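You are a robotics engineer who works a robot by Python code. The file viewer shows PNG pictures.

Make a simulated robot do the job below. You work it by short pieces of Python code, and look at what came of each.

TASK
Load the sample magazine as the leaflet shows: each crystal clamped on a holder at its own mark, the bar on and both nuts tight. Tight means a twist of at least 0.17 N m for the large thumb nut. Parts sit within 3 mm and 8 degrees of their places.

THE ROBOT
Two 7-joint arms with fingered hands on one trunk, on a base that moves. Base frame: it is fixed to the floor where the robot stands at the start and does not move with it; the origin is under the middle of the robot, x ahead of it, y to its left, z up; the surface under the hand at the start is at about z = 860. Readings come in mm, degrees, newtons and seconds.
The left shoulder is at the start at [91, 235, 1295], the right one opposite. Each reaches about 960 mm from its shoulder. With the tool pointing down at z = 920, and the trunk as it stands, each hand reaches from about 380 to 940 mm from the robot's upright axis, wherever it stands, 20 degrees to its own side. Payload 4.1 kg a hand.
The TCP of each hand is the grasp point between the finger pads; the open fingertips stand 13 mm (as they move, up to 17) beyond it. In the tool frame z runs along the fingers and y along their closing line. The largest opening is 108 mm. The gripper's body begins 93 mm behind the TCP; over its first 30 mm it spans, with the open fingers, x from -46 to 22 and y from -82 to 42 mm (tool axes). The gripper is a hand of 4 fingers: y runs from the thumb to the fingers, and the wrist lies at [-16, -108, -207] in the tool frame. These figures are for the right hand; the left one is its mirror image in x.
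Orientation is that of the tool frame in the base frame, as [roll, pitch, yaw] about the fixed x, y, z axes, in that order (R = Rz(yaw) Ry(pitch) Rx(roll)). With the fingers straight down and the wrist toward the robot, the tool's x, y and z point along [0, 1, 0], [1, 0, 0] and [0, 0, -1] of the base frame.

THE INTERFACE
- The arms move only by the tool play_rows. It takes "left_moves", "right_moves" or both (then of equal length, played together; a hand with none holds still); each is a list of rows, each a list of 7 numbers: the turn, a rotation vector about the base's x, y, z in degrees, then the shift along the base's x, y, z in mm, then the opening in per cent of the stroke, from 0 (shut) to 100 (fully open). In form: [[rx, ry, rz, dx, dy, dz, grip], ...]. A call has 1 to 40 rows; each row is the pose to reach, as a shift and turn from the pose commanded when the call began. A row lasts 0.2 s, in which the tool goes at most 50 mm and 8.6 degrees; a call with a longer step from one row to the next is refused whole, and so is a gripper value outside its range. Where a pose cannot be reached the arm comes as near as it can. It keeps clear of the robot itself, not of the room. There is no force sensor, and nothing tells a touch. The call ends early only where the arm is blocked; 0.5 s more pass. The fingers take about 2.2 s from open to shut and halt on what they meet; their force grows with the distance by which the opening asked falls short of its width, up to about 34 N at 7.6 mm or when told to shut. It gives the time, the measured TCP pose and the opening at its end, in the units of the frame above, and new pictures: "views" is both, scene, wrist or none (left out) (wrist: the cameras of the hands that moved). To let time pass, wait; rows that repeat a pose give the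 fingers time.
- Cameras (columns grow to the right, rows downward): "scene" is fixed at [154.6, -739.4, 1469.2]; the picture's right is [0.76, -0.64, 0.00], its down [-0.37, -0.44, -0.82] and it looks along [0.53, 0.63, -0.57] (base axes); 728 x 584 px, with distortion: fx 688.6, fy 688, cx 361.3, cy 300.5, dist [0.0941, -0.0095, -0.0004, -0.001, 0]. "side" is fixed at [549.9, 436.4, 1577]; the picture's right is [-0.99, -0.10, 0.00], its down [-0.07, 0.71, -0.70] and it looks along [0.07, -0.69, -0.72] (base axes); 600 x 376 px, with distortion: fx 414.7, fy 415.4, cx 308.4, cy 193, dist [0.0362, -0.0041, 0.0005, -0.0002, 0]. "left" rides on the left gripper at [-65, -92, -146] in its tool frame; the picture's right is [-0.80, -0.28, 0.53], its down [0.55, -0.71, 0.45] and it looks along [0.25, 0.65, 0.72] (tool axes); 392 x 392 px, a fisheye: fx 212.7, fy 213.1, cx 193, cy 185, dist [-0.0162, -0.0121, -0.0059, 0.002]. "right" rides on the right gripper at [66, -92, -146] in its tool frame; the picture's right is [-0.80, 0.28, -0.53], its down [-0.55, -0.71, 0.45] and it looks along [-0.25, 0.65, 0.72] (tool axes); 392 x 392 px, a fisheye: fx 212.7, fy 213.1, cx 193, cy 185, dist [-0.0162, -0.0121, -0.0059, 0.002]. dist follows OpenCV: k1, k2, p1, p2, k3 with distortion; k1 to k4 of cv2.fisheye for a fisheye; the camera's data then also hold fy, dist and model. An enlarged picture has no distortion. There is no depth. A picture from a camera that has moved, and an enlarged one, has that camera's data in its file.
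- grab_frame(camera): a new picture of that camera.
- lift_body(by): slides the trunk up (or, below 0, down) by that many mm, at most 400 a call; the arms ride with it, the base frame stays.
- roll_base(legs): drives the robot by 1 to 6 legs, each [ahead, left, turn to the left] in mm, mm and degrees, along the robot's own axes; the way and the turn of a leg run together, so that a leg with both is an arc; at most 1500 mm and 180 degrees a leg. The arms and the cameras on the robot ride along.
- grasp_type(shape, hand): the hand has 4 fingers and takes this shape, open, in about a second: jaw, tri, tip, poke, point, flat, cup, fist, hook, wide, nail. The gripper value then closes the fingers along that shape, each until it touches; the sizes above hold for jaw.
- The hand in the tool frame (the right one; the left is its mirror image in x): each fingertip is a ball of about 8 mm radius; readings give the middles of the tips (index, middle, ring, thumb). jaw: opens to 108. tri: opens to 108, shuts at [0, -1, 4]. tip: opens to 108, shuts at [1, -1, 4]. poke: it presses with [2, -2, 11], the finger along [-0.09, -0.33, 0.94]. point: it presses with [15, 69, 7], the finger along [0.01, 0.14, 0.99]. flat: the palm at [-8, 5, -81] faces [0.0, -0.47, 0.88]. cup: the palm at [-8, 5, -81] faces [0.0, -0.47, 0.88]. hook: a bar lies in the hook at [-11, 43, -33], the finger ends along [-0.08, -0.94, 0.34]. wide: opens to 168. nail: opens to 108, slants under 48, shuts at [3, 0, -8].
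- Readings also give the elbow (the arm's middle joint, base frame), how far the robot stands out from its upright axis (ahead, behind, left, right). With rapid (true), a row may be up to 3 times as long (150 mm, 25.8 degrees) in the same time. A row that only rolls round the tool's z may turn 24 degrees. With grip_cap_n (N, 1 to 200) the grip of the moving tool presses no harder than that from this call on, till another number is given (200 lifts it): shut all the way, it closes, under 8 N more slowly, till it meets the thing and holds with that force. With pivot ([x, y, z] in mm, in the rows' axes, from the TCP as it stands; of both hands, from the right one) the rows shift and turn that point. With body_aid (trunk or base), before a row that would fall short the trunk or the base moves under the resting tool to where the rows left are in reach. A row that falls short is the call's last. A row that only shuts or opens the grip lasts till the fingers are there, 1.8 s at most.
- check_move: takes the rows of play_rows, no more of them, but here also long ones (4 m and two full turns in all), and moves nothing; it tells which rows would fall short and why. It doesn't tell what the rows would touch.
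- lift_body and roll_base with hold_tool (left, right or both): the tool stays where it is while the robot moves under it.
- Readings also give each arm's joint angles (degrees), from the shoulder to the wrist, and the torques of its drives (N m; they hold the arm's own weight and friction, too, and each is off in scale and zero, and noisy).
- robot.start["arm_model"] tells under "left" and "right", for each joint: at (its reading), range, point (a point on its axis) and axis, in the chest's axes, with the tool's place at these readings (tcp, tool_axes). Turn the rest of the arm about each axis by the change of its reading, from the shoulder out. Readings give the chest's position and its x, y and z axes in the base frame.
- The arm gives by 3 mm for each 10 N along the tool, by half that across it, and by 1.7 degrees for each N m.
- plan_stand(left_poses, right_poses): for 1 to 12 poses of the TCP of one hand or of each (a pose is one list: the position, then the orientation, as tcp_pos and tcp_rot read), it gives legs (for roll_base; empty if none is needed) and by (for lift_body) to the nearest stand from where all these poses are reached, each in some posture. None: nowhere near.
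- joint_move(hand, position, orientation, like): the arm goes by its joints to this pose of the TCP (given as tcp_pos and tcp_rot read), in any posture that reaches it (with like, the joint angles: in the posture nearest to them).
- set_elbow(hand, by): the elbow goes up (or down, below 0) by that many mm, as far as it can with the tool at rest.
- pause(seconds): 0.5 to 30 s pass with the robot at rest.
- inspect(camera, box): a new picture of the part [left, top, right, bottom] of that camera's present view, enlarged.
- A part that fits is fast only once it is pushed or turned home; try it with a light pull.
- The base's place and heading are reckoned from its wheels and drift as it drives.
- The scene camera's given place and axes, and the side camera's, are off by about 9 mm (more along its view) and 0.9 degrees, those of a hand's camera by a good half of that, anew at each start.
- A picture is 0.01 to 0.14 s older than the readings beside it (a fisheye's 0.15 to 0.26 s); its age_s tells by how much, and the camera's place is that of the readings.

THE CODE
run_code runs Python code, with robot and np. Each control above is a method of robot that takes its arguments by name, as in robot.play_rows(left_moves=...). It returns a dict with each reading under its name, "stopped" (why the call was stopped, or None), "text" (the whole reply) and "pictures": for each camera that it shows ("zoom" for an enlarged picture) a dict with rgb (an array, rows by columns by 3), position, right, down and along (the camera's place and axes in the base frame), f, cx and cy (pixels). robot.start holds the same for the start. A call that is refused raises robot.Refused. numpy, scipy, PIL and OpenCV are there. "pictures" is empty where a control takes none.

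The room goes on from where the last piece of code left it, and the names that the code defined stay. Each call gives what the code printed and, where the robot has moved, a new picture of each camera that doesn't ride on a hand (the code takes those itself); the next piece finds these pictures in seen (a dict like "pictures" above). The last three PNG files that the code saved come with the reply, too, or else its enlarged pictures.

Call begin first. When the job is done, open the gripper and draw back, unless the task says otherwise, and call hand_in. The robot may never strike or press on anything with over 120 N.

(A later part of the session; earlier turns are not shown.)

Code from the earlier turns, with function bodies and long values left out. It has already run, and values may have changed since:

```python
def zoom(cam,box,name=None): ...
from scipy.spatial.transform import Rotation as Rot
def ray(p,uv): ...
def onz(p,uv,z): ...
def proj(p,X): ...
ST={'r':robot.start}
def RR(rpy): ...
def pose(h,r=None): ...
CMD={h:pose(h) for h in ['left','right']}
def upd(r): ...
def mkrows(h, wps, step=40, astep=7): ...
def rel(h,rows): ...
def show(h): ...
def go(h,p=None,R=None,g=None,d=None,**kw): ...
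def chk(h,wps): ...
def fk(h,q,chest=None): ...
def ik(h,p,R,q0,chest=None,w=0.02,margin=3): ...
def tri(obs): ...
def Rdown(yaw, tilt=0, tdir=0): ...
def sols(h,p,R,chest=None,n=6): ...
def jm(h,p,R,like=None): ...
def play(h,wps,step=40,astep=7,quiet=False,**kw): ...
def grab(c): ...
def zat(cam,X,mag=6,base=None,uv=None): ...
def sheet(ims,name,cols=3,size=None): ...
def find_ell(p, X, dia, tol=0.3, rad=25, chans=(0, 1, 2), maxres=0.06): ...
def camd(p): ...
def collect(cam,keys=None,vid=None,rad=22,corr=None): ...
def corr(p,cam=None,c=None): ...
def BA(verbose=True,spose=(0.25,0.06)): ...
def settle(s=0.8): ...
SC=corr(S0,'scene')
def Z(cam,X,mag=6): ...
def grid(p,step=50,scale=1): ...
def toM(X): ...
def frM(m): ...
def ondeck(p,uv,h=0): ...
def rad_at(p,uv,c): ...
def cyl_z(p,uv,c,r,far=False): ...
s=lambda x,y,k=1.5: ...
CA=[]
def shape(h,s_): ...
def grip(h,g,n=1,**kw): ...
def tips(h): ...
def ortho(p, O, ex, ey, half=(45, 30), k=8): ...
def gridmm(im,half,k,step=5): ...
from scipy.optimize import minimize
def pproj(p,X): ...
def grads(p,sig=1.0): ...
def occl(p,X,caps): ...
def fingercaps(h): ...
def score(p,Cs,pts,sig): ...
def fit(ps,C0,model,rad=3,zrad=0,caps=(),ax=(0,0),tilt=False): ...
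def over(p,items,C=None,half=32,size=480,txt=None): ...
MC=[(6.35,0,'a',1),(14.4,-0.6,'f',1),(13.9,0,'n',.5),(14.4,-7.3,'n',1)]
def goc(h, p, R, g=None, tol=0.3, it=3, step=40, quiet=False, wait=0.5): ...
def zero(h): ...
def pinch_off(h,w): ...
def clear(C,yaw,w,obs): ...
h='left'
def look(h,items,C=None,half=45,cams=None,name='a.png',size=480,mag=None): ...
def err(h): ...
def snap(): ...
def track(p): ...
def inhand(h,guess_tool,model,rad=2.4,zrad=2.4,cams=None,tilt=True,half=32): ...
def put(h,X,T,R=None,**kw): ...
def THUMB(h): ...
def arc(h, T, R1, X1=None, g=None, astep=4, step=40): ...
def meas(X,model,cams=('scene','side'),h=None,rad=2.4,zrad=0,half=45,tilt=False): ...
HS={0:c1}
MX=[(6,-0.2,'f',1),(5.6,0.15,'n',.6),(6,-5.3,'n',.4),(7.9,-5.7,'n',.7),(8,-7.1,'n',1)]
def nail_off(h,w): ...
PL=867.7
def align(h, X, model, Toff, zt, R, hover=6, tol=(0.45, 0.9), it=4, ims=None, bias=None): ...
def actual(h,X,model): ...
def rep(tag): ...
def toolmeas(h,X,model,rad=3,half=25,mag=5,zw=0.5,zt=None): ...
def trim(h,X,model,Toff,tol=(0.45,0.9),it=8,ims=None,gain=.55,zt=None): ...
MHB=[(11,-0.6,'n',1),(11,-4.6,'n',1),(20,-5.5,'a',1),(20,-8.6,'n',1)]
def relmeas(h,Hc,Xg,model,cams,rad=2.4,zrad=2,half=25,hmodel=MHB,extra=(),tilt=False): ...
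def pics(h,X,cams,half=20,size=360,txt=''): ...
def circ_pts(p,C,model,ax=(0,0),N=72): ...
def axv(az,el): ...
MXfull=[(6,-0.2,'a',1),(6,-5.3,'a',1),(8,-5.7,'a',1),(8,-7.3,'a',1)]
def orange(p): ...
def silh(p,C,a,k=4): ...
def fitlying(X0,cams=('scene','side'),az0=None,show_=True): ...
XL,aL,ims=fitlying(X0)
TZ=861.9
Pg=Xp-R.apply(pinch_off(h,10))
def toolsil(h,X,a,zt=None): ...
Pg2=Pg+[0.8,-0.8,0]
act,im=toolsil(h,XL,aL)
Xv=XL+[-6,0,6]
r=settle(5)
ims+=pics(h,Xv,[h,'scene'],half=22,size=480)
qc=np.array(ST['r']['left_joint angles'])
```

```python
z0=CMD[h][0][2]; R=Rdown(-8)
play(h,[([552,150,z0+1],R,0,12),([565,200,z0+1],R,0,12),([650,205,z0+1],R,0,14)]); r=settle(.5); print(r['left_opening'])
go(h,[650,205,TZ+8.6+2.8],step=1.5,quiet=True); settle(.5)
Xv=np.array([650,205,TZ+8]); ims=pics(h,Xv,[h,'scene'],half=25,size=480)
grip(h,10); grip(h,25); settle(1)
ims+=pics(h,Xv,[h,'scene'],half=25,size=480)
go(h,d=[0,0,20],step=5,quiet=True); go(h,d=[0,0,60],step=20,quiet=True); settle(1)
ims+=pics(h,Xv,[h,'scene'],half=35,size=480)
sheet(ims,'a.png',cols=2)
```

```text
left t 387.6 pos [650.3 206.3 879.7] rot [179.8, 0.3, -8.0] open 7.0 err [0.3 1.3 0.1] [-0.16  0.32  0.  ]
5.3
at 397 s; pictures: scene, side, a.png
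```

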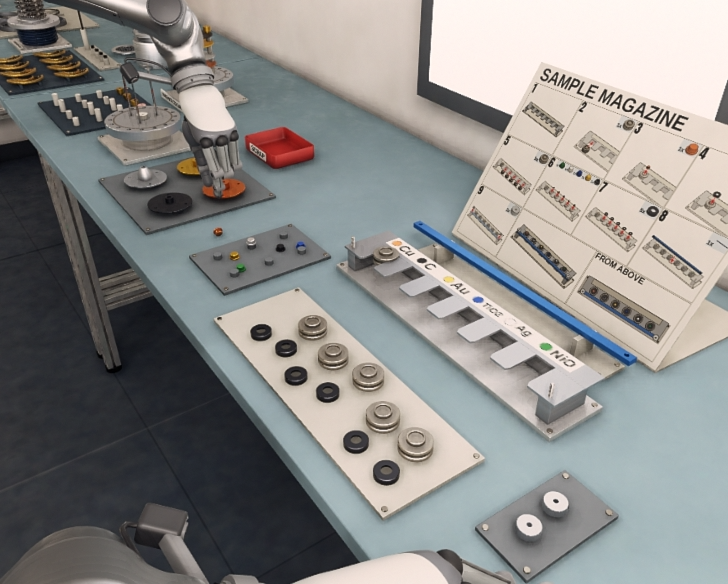

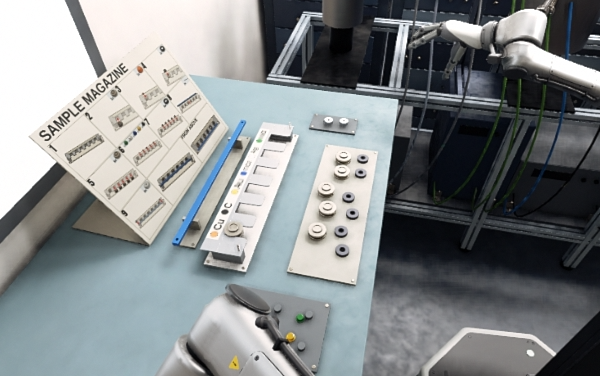

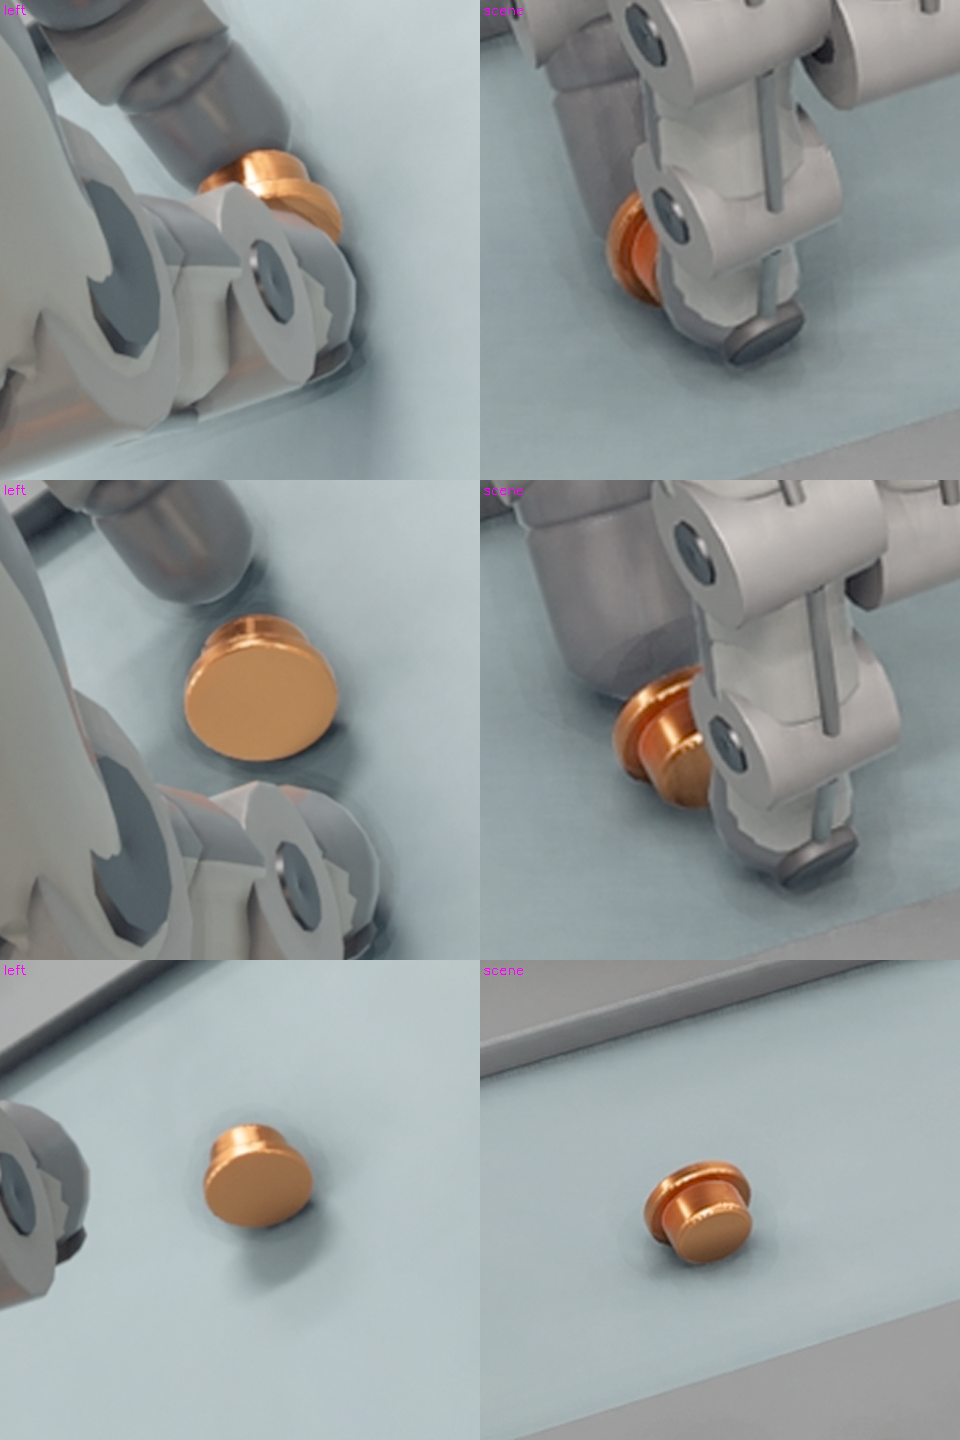

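```python
def fitlying1(X0,az0):
    p=Z('scene',X0); m=orange(p); u=pproj(p,X0); yy,xx=np.mgrid[:m.shape[0],:m.shape[1]]; m&=np.hypot(xx-u[0],yy-u[1])<25*p['f']/np.linalg.norm(X0-p['position']); m=m.astype(float)
    X0=onz(p,np.array(np.nonzero(m)).mean(1)[::-1],868.8)[0]
    f=lambda x:((silh(p,np.r_[x[:2],868.8]+3.9*axv(x[2],-20.5),axv(x[2],-20.5))-m)**2).sum()/m.sum()
    x0=np.r_[X0[:2],az0]
    r=minimize(f,x0,method='Nelder-Mead',options=dict(initial_simplex=x0+np.r_[np.zeros((1,3)),np.diag([1,1,8])],xatol=.03,fatol=1e-4))
    a=axv(r.x[2],-20.5); c=np.r_[r.x[:2],868.8]; print(r.x,r.fun)
    return c,a,r.x[2],over(p,[(c+3.9*a,MXfull,a)],C=c,half=18)
XL,aL,az,im=fitlying1(np.array([648,207,868.8]),255); ims=[im]
XF=XL+aL*(3.9-6.3)   # middle of the flange
yw=az-180
R0=Rdown(yw,38,az); R1=Rdown(yw,38,az-180); print(XF,yw)
TP=pinch_off(h,14)
Xg=XF.copy(); Xg[2]=TZ+8.3
print(chk(h,[([640,200,990],Rdown(40)),([640,200,980],Rdown(yw)),(Xg+[0,0,60]-R0.apply(TP),R0),(Xg-R0.apply(TP),R0),(Xg-R1.apply(TP),R1)]).split('\n')[0])
go(h,[640,200,990],Rdown(40),quiet=True); go(h,[640,200,980],Rdown(yw),g=28,quiet=True); put(h,Xg+[0,0,50],TP,R0); print(ST['r']['left_joint angles'])
put(h,Xg+[0,0,8],TP,step=7)
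act,im=toolsil(h,XL,aL); ims+=[im]+pics(h,XL+[0,0,3],['scene'],half=35,size=480)
sheet(ims,'a.png')
```

```text
[646.76 204.26 267.73] 0.08687319042966091
[646.85 206.51 869.64] 87.7282405862212
every row is in reach
left t 401.9 pos [646.  205.  923.7] rot [-179.9, -38.2, 87.3] open 33.2 err [-0.8  -0.31  0.88] [ 0.2   0.07 -0.37]
[77.4, 41.7, -107.1, 108.5, 32.0, -91.0, 85.0]
left t 403.6 pos [645.1 206.8 880.4] rot [-180.0, -37.9, 87.3] open 33.2 err [-1.7   1.49 -0.42] [-0.1   0.   -0.43]
actual-cmd [-0.92  1.77 -0.21] read [-1.4   0.99 -0.42] misfit 0.09
at 404 s; pictures: scene, side, a.png
```

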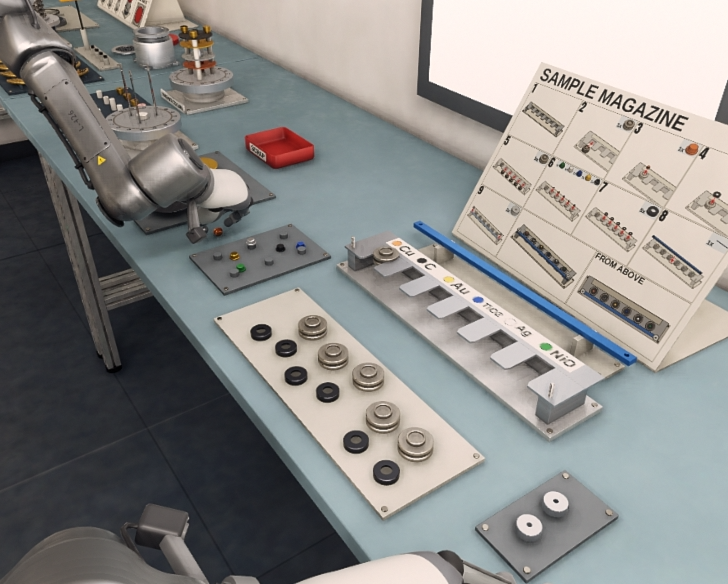

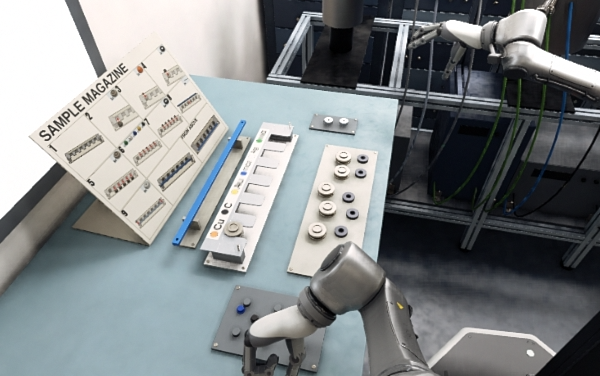

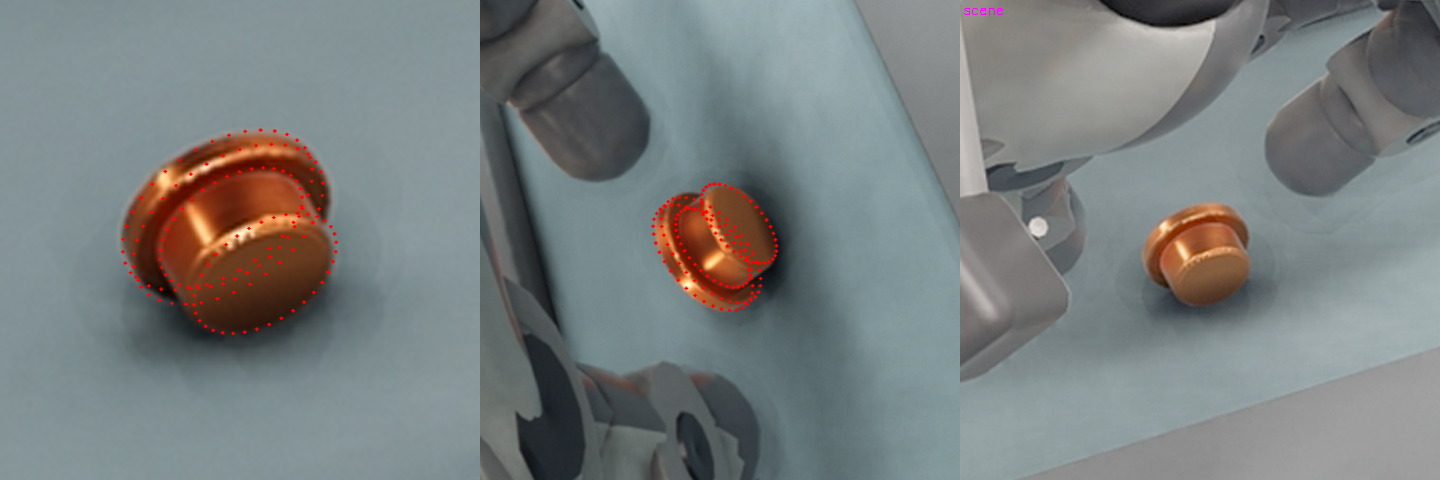

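```python
MXL=[(5.9,-0.1,'a',1),(7.9,-5.7,'a',.7),(8,-7.3,'n',.7),(6,-5.5,'n',.5)]
pS=Z('scene',XL); pH=Z(h,XL,6); best=[]
for az_ in range(250,276,2):
    a=axv(az_,-20.5); c1,s1=fit([pS],XL+3.9*a,MXL,rad=1.6,ax=a); c2,s2=fit([pH],XL+3.9*a,MXL,rad=2.4,ax=a); best.append((s1+s2,az_,c1,c2)); print(az_,round(s1,3),round(s2,3))
_,az,c1,c2=max(best,key=lambda t:t[0]); aL=axv(az,-20.5); XL=c1-3.9*aL; print(XL,c2-c1)
sheet([over(pS,[(c1,MXL,aL)],half=18),over(pH,[(c2,MXL,aL)],half=18)],'a.png')
```

```text
250 0.862 0.643
252 0.913 0.679
254 0.969 0.724
256 1.01 0.779
258 1.038 0.856
260 1.032 0.901
262 1.069 0.891
264 1.041 0.83
266 0.991 0.777
268 0.92 0.735
270 0.881 0.678
272 0.833 0.602
274 0.794 0.58
[646.6  204.12 868.8 ] [-0.76 -1.06  0.  ]
at 404 s; pictures: a.png
```

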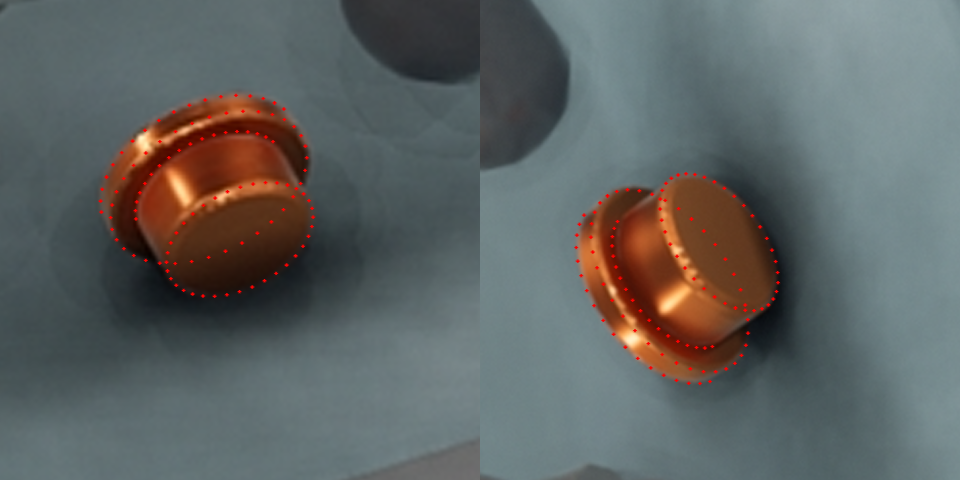

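```python
az=261; aL=axv(az,-20.5); XF=XL+aL*(3.9-5.8); yw=az-180+1.8
R0=Rdown(yw,38,az); R1=Rdown(yw,38,az-180)
Xg=XF.copy(); Xg[2]=TZ+8.0
def toolact(h,C,model,a=(0,0),zt=None):
    r=settle(.5); P,Q=pose(h); p=Z(h,C,6); zt=(P[2]+CMD[h][0][2])/2 if zt is None else zt
    c,sc=fit([p],C+[0,0,P[2]-zt],model,rad=3.2,ax=a,caps=fingercaps(h)); act=C-(c-P)
    return act,sc,over(p,[(c,model,a)],half=28)
Pw=Xg-R0.apply(TP)
go(h,Pw+[1,-1.2,4],R0,step=3,quiet=True); go(h,Pw+[1,-1.2,0],step=1.5,quiet=True)
for i in range(5):
    act,sc,im=toolact(h,XL+3.9*aL,MXL,aL); e=Pw-(0.6*act+0.4*pose(h)[0]); print('want-act',Pw-act,'want-read',Pw-pose(h)[0],round(sc,2))
    if abs(e[1])<0.5 and abs(e[0])<1.2 and abs(e[2])<.8: break
    go(h,d=e*.6,quiet=True)
ims=[im]+pics(h,XL,['scene'],half=28,size=480)
r=grip(h,0,grip_cap_n=3); r=settle(.5); print(r['left_opening'],r['left_fingertips'][0],r['left_fingertips'][3],err(h))
ims+=pics(h,XL,[h,'scene'],half=28,size=480)
sheet(ims,'a.png',cols=2)
```

```text
want-act [-1.1  -1.37 -0.04] want-read [ 0.57  1.2  -0.08] 0.94
10.9 [-1.2, 13.2, 5.3] [0.4, -14.6, 2.7] [-1.57 -0.1   0.58]
at 409 s; pictures: scene, side, a.png
```

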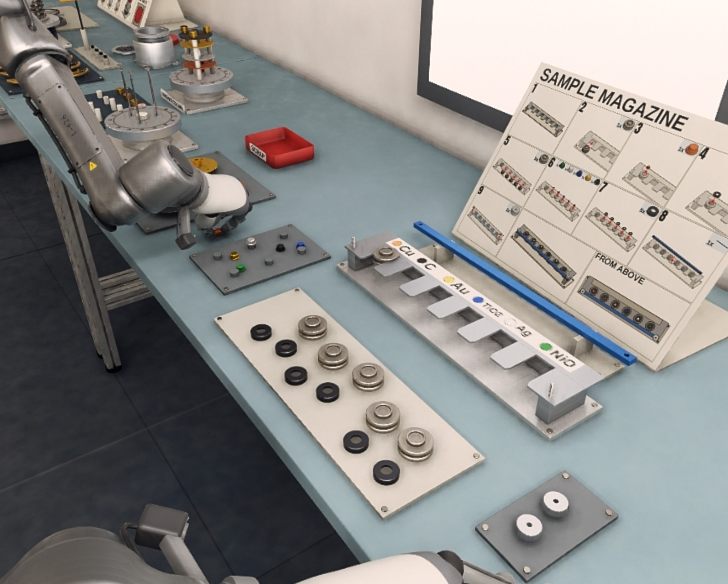

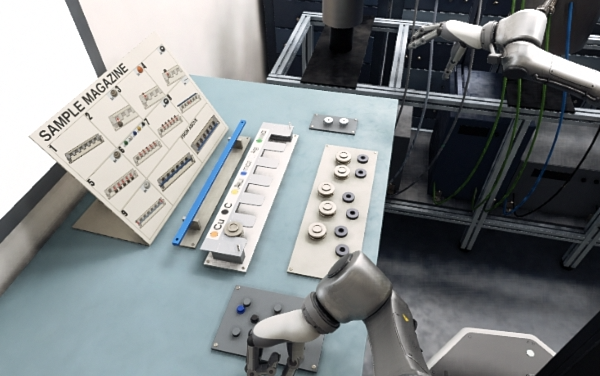

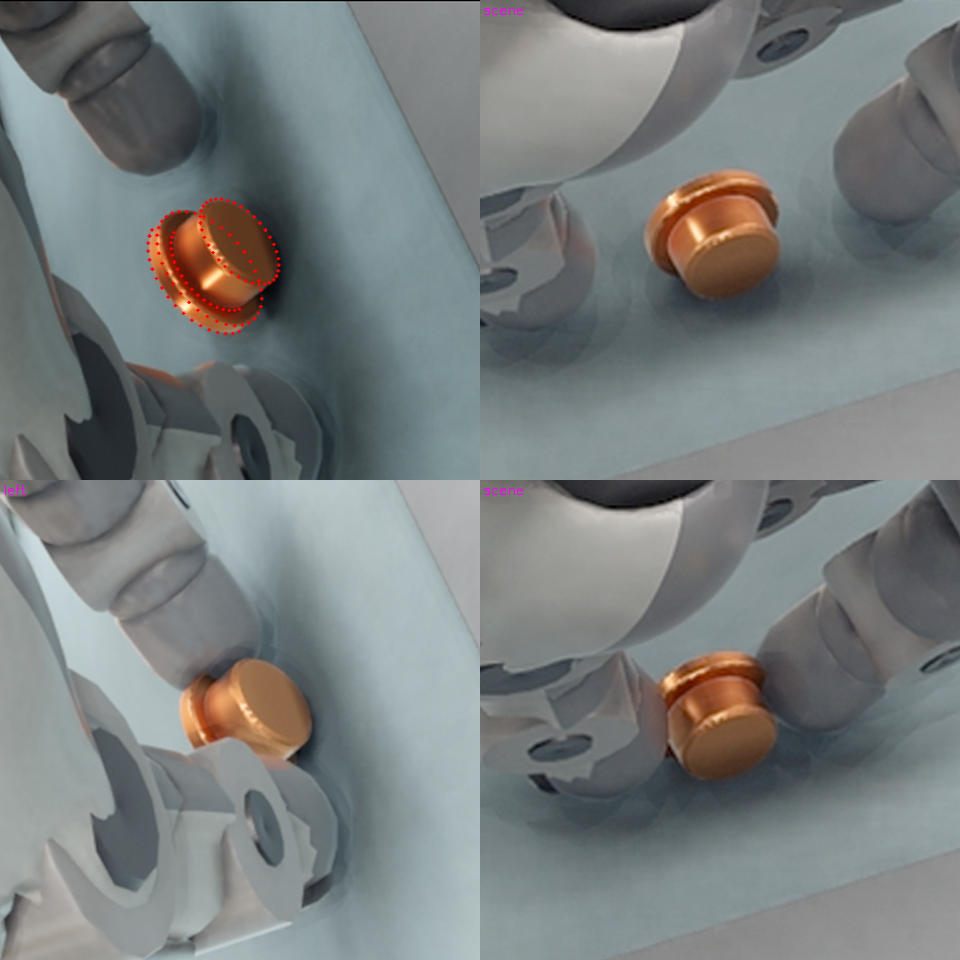

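```python
Xc=CMD[h][0]+CMD[h][1].apply(TP)
w=[(CMD[h][0]+[0,0,3],R0,0)]
dv=(R1*R0.inv()).as_rotvec()
for i in range(1,13):
    Ri=Rot.from_rotvec(dv*i/12)*R0; w.append((Xc+[0,0,3]-Ri.apply(TP),Ri,0))
play(h,w,astep=8); r=settle(.5); print(r['left_opening'],r['left_fingertips'][0],r['left_fingertips'][3],err(h))
ims=pics(h,Xc,[h,'scene'],half=28,size=600)
sheet(ims,'a.png',cols=2)
```

```text
left t 411.5 pos [644.7 209.4 875.7] rot [-178.6, 38.0, 83.3] open 10.4 err [-3.51  2.49  1.01] [-0.02 -0.    0.02]
2.7 [-0.2, 8.2, 4.8] [-1.4, -10.8, 2.9] [-2.11  2.29 -0.69]
at 412 s; pictures: scene, side, a.png
```

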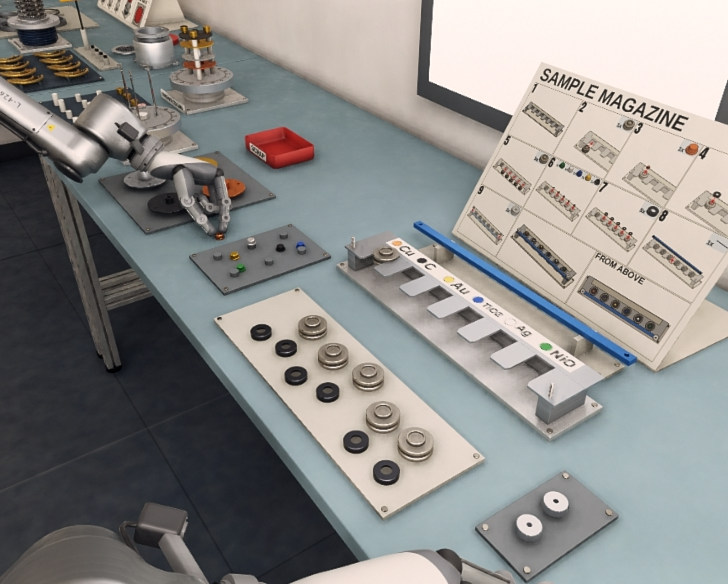

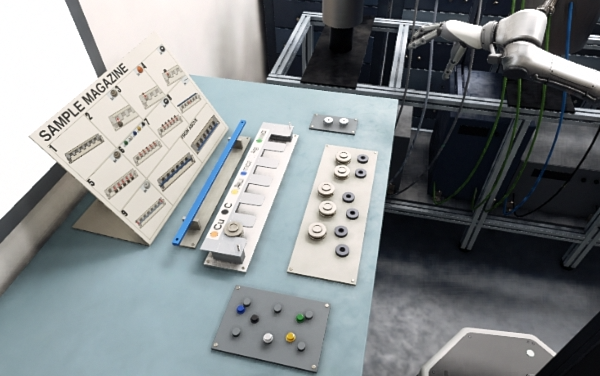

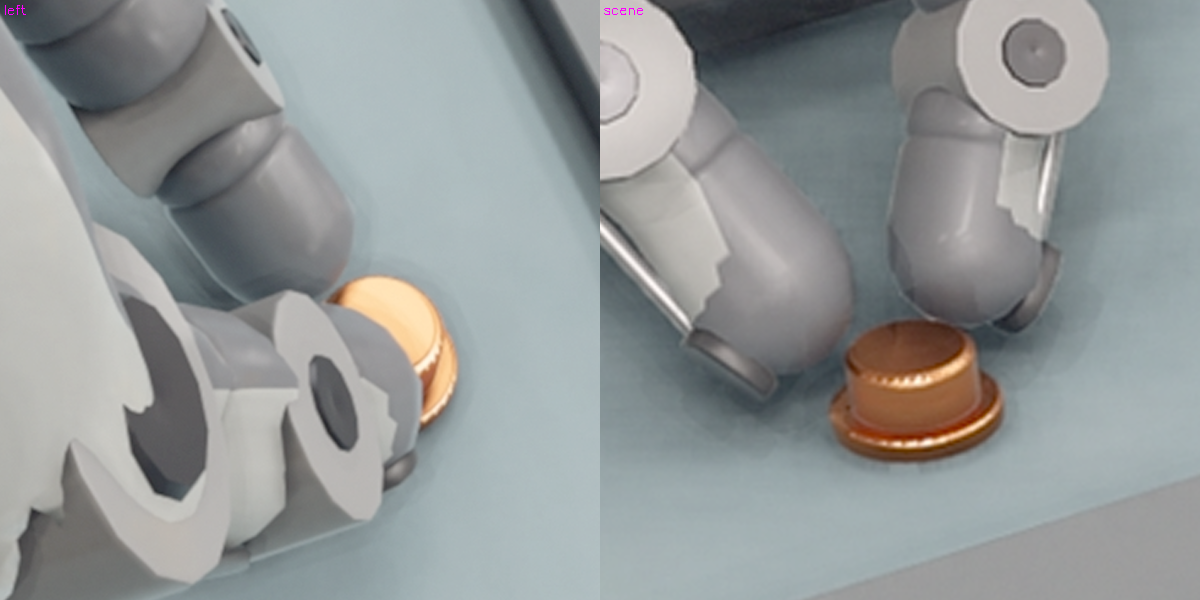

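```python
go(h,d=[0,8,12],step=4,quiet=True); go(h,d=[0,0,60],step=20,g=60,quiet=True); go(h,[645,200,960],Rdown(60),quiet=True)
shape(h,'nail'); grip(h,24); settle(.5)
X,im=meas(np.array([646,197,TZ+7.7]),MX,cams=['scene'],rad=6,half=18); ims=im
def nailpick(h,X,yaw,surf,model,w,g_open,cap=5,bias=(1,-.8,0),tol=(0.5,1.0),press=2.2):
    R=Rdown(yaw); No=nail_off(h,w); ims=[]
    Pg=np.r_[X[:2],surf]-R.apply(No)+bias
    go(h,Pg+[0,0,22],R,step=20,g=g_open,quiet=True); go(h,Pg+[0,0,1.5],step=4,quiet=True)
    for k in range(3):
        ok=trim(h,X,model,No,tol=tol,it=6)
        go(h,d=[0,0,-1.5-press],step=1,quiet=True)
        T,c,sc,im=toolmeas(h,X,model,zt=surf-.9); print(' down: off',T[:2]-No[:2],'read err',err(h))
        if abs(T[0]-No[0])<tol[0]+.35 and abs(T[1]-No[1])<tol[1]+1.2: break
        if k==2: print('not centred'); return [im],False
        go(h,d=np.array([0,0,1.5+press])+R.apply([T[0]-No[0],T[1]-No[1],0])*.3,step=1.5,quiet=True)
    ims.append(im)
    r=grip(h,0,grip_cap_n=cap); r=settle(.5); o0=r[h+'_opening']
    go(h,d=[0,0,press+4.5],step=8,quiet=True); r=settle(.6); o1=r[h+'_opening']
    cams=[h,'scene'] if h=='left' else [h,'side']
    ims+=pics(h,X+[0,0,4],cams,half=w/2+14,size=480,txt='lifted')
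    r=settle(4); o2=r[h+'_opening']; print(' opening',o0,o1,o2,r[h+'_fingertips'][0],r[h+'_fingertips'][3])
    ims+=pics(h,X+[0,0,4],cams,half=w/2+14,size=480,txt='4 s later')
    return ims,True
im2,ok=nailpick(h,X,60,TZ,MX,12,24)
sheet(ims+im2,'a.png')
```

```text
seen at [642.74 193.66 869.6 ] mag [-171.68  414.25  -35.6 ] score 1.49 
  trim 0 off in tool [ 2.26 -2.65] score 1.23 read err [-0.94 -2.19  0.5 ]
  trim 1 off in tool [ 0.78 -0.22] score 1.24 read err [-0.7 -1.2  0.2]
  trim 2 off in tool [ 0.58 -1.02] score 1.20 read err [-0.81 -1.73  0.3 ]
  trim 3 off in tool [-1.67  0.62] score 1.20 read err [ 0.02 -0.39  1.1 ]
  trim 4 off in tool [-0.98  1.33] score 1.18 read err [-0.82  0.18  0.  ]
  trim 5 off in tool [-0.53 -0.53] score 1.14 read err [-1.28  0.91 -0.1 ]
 down: off [ 1.82 -0.68] read err [-0.38 -1.79  1.1 ]
  trim 0 off in tool [0.26 0.88] score 1.24 read err [-0.58  0.14  0.5 ]
 down: off [0.5  0.55] read err [-1.48 -0.46  1.8 ]
 opening 8.0 7.5 7.5 [-2.3, 14.5, -7.4] [-2.1, -10.5, -8.1]
at 441 s; pictures: scene, side, a.png
```

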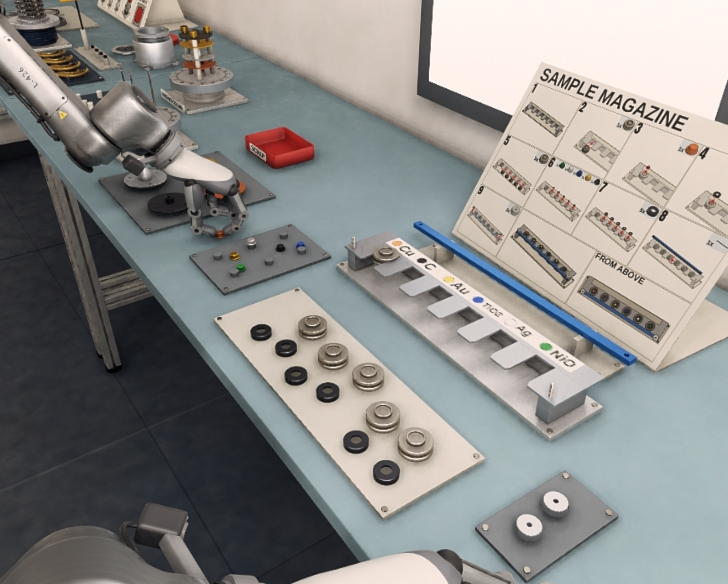

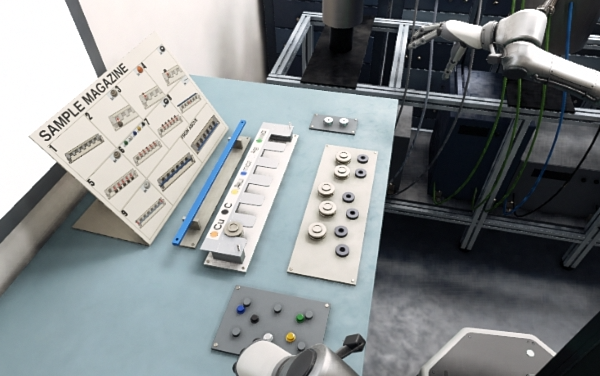

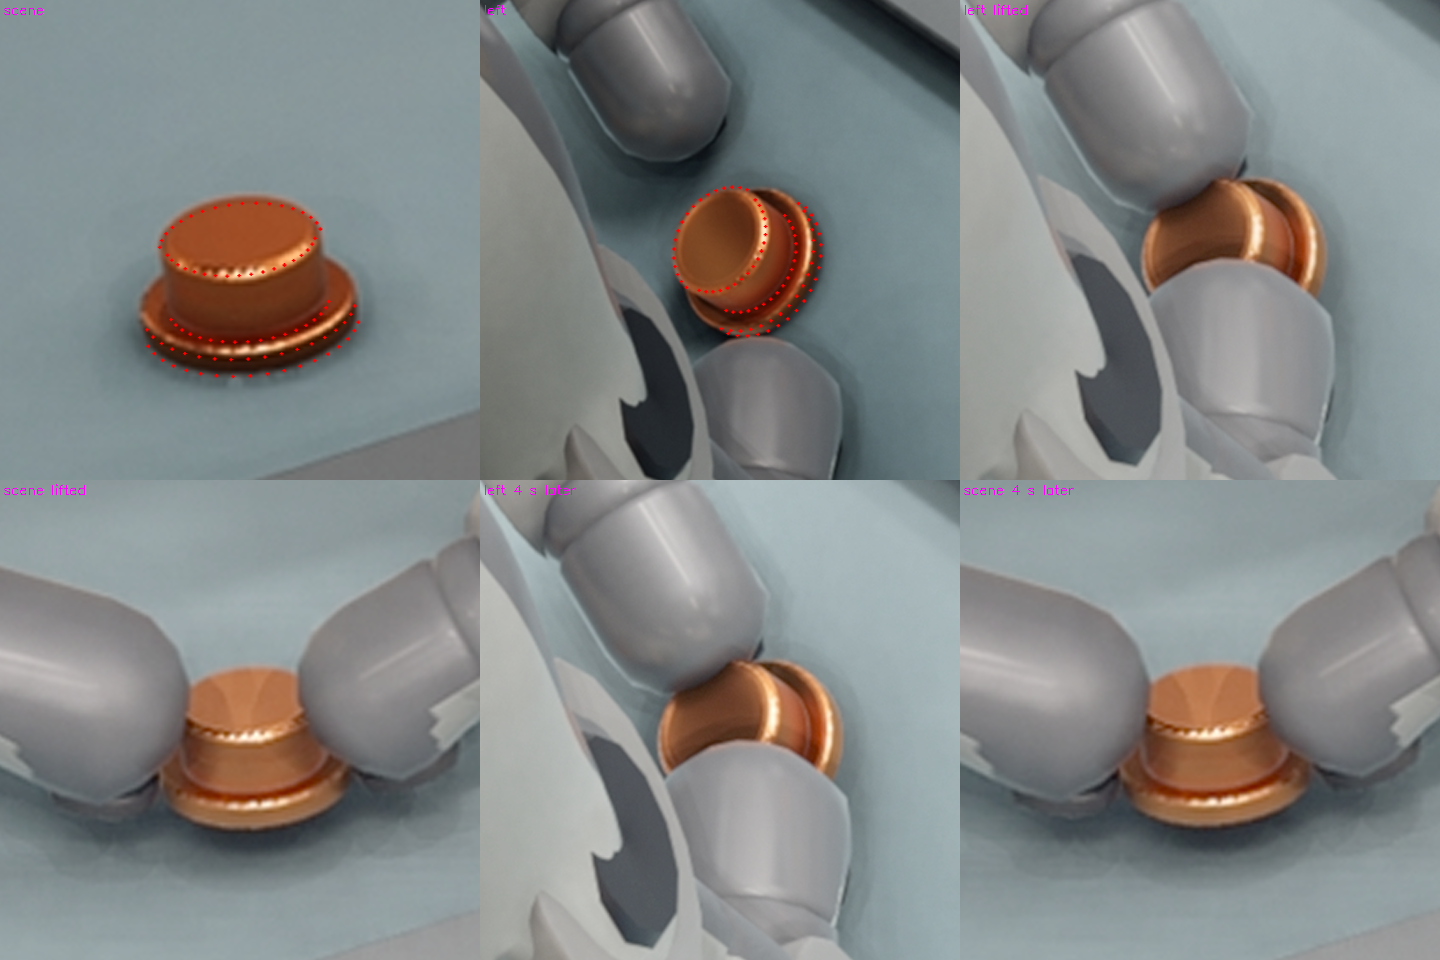

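```python
R=CMD[h][1]; Hc=HS[0]
TX=np.array([-2.0,0.5,-8.3])
Ph=Hc+[0,0,7.7+3]-R.apply(TX)+[0.3,-0.3,0]
play(h,[(CMD[h][0]*[1,1,0]+[0,0,894],R,0,8),([680,40,896],R,0,15),([700,-40,930],R,0,15),(Ph*[1,1,0]+[0,0,928],R,0,12),(Ph,R,0,3)]); settle(.5)
c,ims=relmeas(h,Hc,Hc+[0,0,10.7],MX,['scene','left'],rad=3.2,zrad=2)
sheet(ims,'a.png',size=700)
```

```text
left t 448.2 pos [770.1 -78.  917.3] rot [-180.0, 0.1, 60.1] open 7.5 err [-1.24  2.   -0.47] [-0.09  0.05  0.1 ]
   cam shift [-0.68  2.14] 1.23  rel [ 0.54 -0.17  9.89] score 1.36 open 7.5 t 448.7
at 449 s; pictures: scene, side, a.png
```

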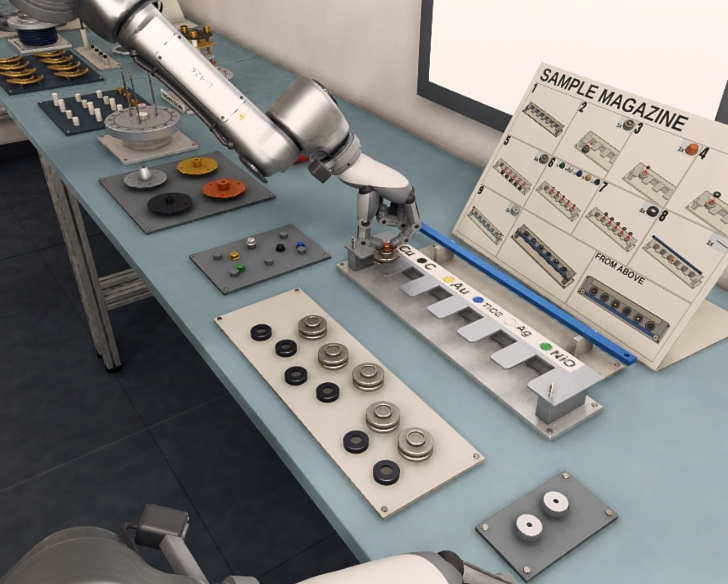

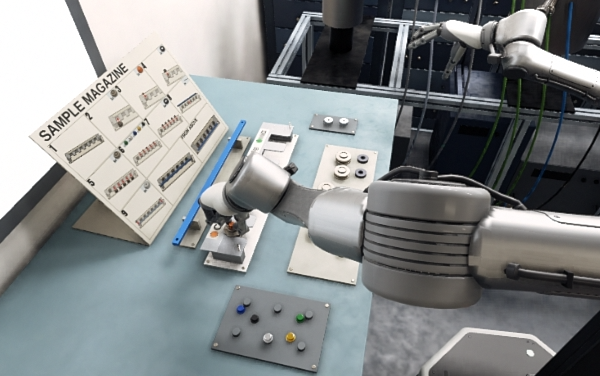

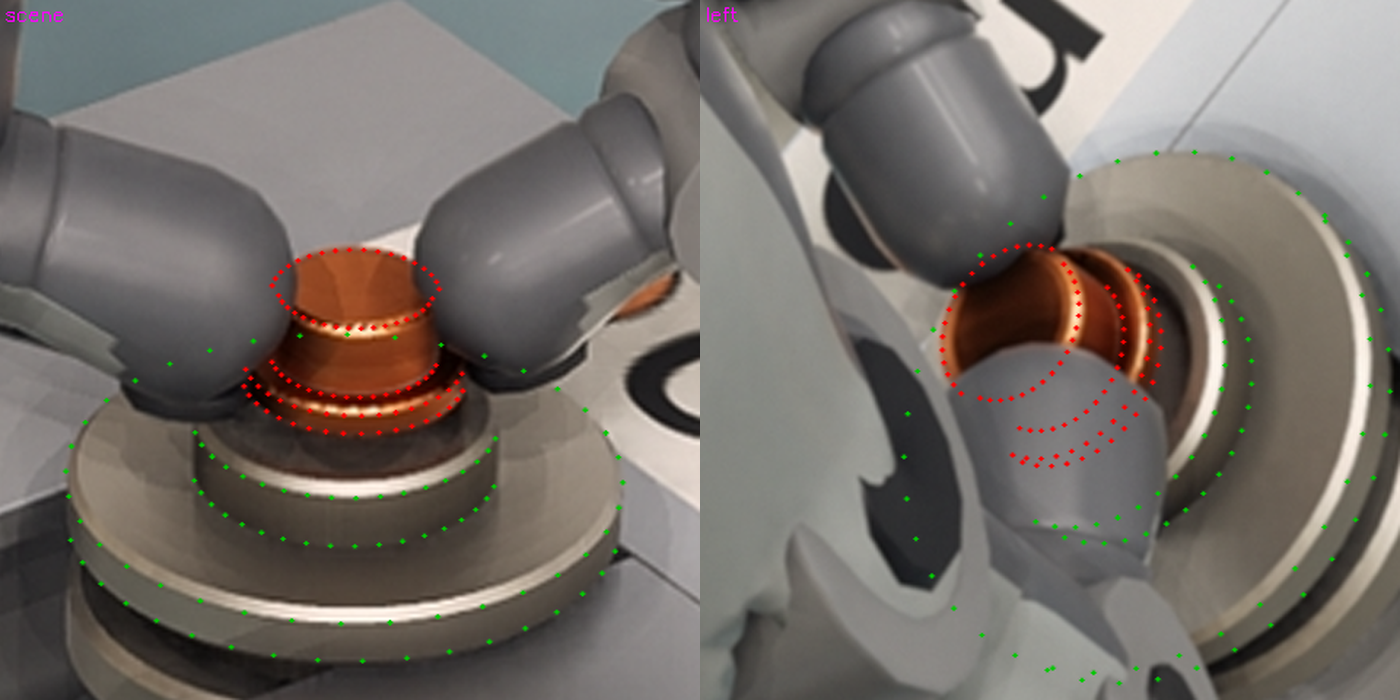

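```python
def centre_over(h,Hc,model,zrel,cams,c,tol=0.4,it=8,gain=.6,hmodel=MHB,half=25,ztol=0.7):
    for i in range(it):
        e=(Hc+[0,0,zrel])-c
        if i and np.hypot(*e[:2])<tol and abs(e[2])<ztol: return c,ims,True
        d=e*[gain,gain,1 if i==0 else gain]
        go(h,d=d,step=1.2,quiet=True); settle(.5)
        c,ims=relmeas(h,Hc,c+d,model,cams,rad=2.4,zrad=1.6,hmodel=hmodel,half=half)
    e=(Hc+[0,0,zrel])-c
    return c,ims,bool(np.hypot(*e[:2])<tol and abs(e[2])<ztol)
c,ims,ok=centre_over(h,Hc,MX,8.3,['scene','left'],c); print(ok)
sheet(ims,'a.png',size=700)
```

```text
cam shift [-2.87  0.59] 1.15  rel [-0.78  0.72  8.47] score 1.24 open 7.5 t 449.8 
   cam shift [-1.83  0.2 ] 1.20  rel [-0.11 -0.13  9.11] score 1.40 open 8.9 t 451.0 
   cam shift [-1.75  0.23] 1.20  rel [-0.04 -0.06  9.07] score 1.43 open 8.9 t 451.8 
   cam shift [-1.76  0.74] 1.13  rel [ 0.27 -0.74  9.1 ] score 1.41 open 8.9 t 452.7 
   cam shift [-1.38  0.97] 1.16  rel [ 0.06 -1.14  6.84] score 1.44 open 8.6 t 453.6 
   cam shift [-0.94  0.7 ] 1.12  rel [ 0.2  -0.16  8.42] score 1.36 open 8.6 t 454.6 
True
at 455 s; pictures: scene, side, a.png
```

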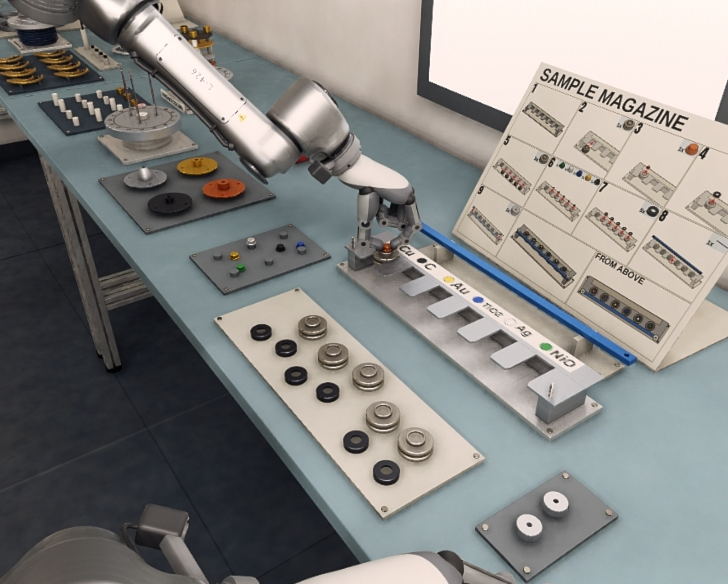

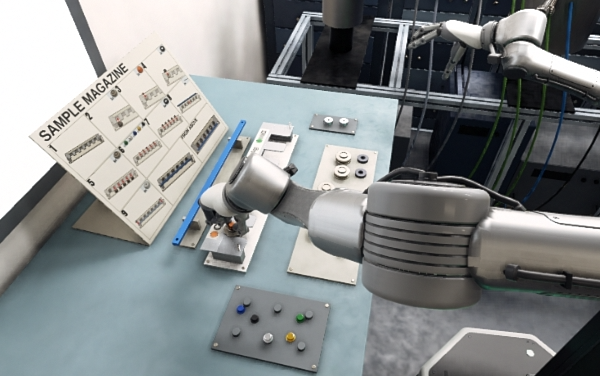

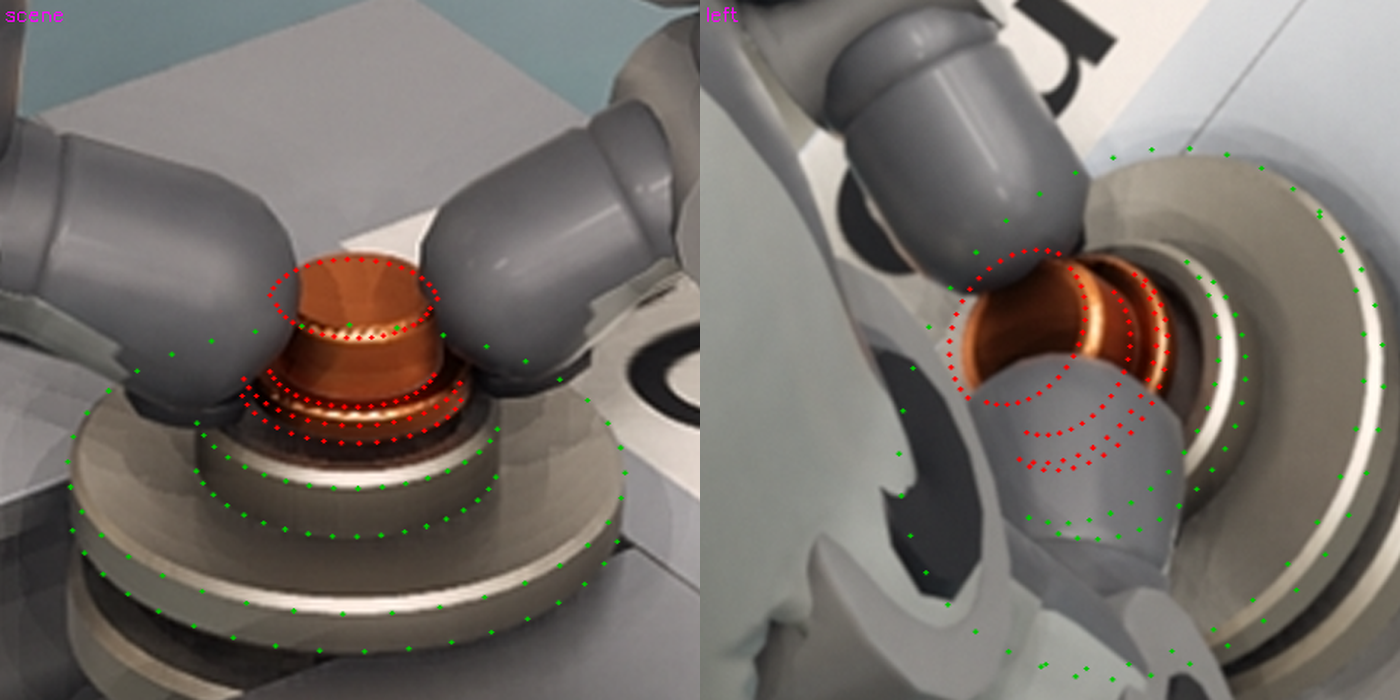

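```python
go(h,d=[0,0,-.8],quiet=True); grip(h,13); settle(.5); grip(h,22); go(h,d=[0,0,12],step=4,quiet=True); go(h,d=[0,0,50],step=15,quiet=True)
go(h,[600,-20,1000],Rdown(70),quiet=True); settle(.5)
def checkx(i,cams=('scene','side'),half=24):
    Hc,_=meas(HS[i],MHB,cams=cams,rad=1.2,zrad=.4 if len(cams)>1 else 0); HS[i]=Hc
    ps=[Z(cn,Hc) for cn in cams]; c,sc,ax=fit(ps,Hc+[0,0,5.6],MX,rad=2,zrad=1.6,tilt=True); print('crystal rel',c-Hc,'tilt',np.degrees(ax),round(sc,2))
    return [over(p,[],C=Hc,half=half,size=600,txt=p['cam']) for p in ps]
sheet(checkx(0),'a.png')
```

```text
seen at [770.53 -81.66 915.42] mag [-14.68 154.47  10.22] score 1.50 
crystal rel [-0.06  0.1   4.64] tilt [-3.   -1.76] 1.54
at 461 s; pictures: scene, side, a.png
```

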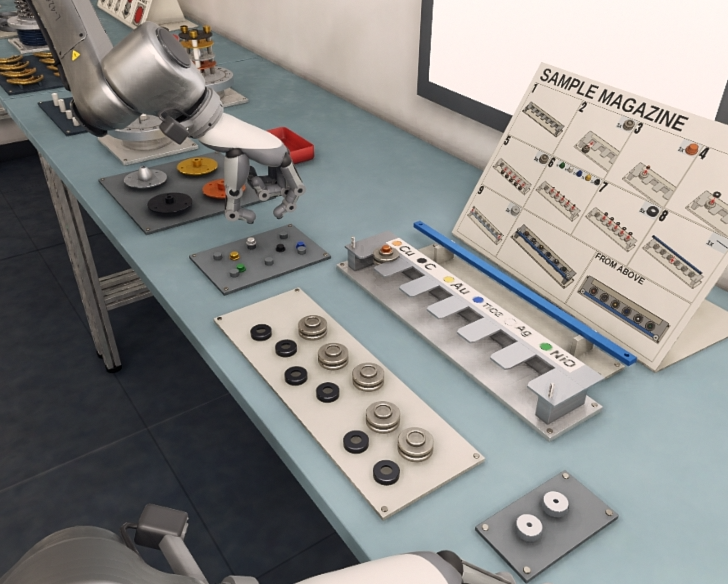

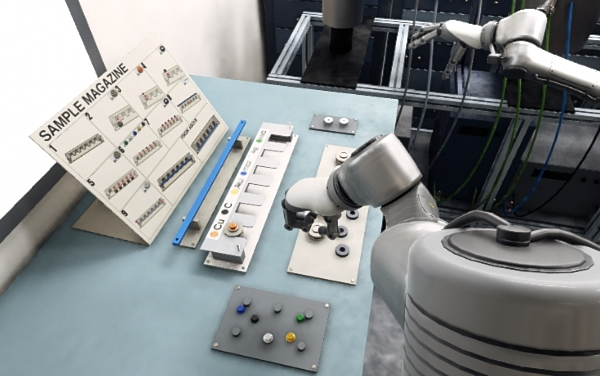

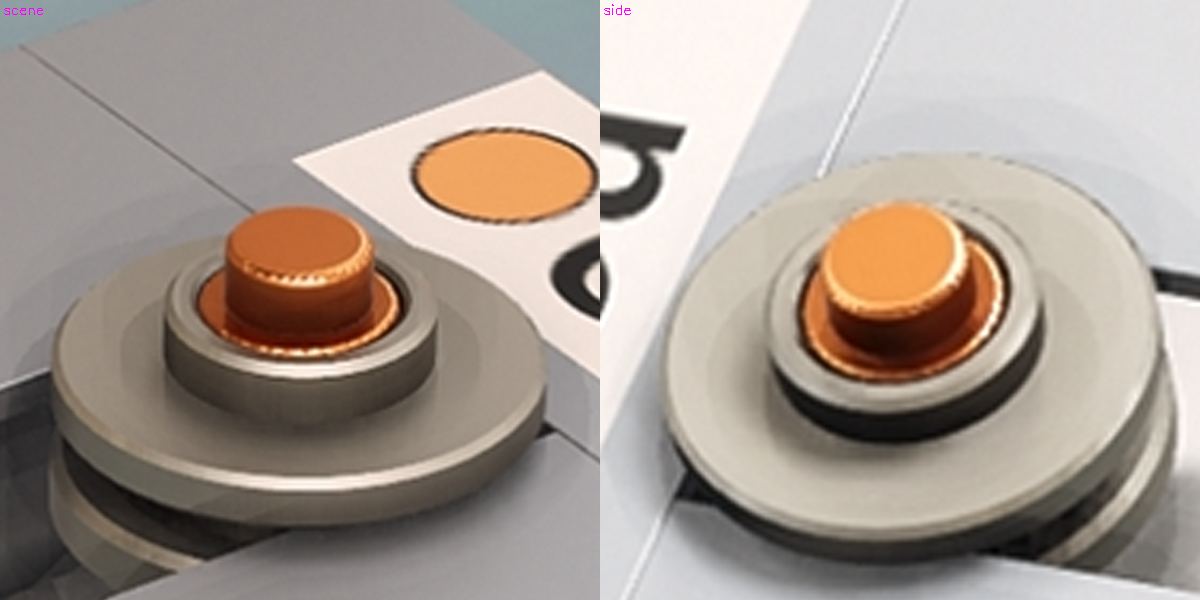

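```python
print(ST['r']['left_elbow'],ST['r']['left_joint angles'])
def elbow(h,z):
    by=z-ST['r'][h+'_elbow'][2]
    if abs(by)>25: r=upd(robot.set_elbow(hand=h,by=float(by))); print('elbow',r[h+'_elbow'],r[h+'_joint angles'],r['stopped'])
elbow(h,1200)
CA[0],im=meas(CA[0],MC,cams=['scene'],rad=3)
HZ=867.7
go(h,[CA[0][0],CA[0][1],950],Rdown(90),g=38,quiet=True)
im2,ok=nailpick(h,CA[0],90,HZ,MC,29,38,tol=(0.8,1.2))
sheet(im+im2,'a.png')
```

```text
[459.7, 329.6, 1368.4] [95.4, 38.6, -110.8, 117.3, 37.1, -54.2, 104.9]
elbow [434.8, 369.4, 1200.8] [67.5, 36.4, -77.3, 117.0, 35.5, -76.8, 78.7] None
seen at [543.17 -78.13 875.5 ] mag [-241.08  133.24  -29.7 ] score 1.46 
  trim 0 off in tool [0.87 0.11] score 1.34 read err [-1.67 -0.27  0.4 ]
  trim 1 off in tool [-0.47 -1.99] score 1.32 read err [-0.23 -0.35  0.5 ]
  trim 2 off in tool [-0.54 -1.58] score 1.34 read err [0.17 0.11 0.3 ]
  trim 3 off in tool [0.1  1.81] score 1.37 read err [-1.46 -0.2   0.2 ]
  trim 4 off in tool [-0.2   1.02] score 1.31 read err [-1.96  0.45  1.1 ]
 down: off [-1.44  1.44] read err [-0.96  1.55  1.8 ]
  trim 0 off in tool [-0.74  1.28] score 1.18 read err [-1.69  1.68 -0.4 ]
  trim 1 off in tool [-0.14  1.63] score 1.28 read err [-2.09  1.59 -0.2 ]
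  trim 2 off in tool [ 2.01 -1.22] score 1.35 read err [-1.59 -0.44  0.1 ]
  trim 3 off in tool [ 1.4  -1.16] score 1.37 read err [-0.92 -0.84  0.1 ]
  trim 4 off in tool [-0.59 -1.3 ] score 1.34 read err [-0.88 -1.21  0.5 ]
  trim 5 off in tool [-0.55 -1.34] score 1.33 read err [-0.17 -0.89  0.6 ]
 down: off [-0.2   2.56] read err [-1.27  0.51  1.4 ]
  trim 0 off in tool [-1.18 -1.91] score 1.35 read err [-0.24  0.37  0.8 ]
  trim 1 off in tool [ 0.18 -1.51] score 1.32 read err [-0.39 -0.08  1.1 ]
  trim 2 off in tool [-1.18  0.88] score 1.31 read err [-0.26  0.92 -0.1 ]
  trim 3 off in tool [-1.18  0.88] score 1.32 read err [-0.74  1.57 -0.1 ]
  trim 4 off in tool [-0.19  0.63] score 1.23 read err [-0.83  2.02 -0.9 ]
 down: off [0.27 2.43] read err [-1.63  1.12  2.2 ]
not centred
at 488 s; pictures: scene, side, a.png
```

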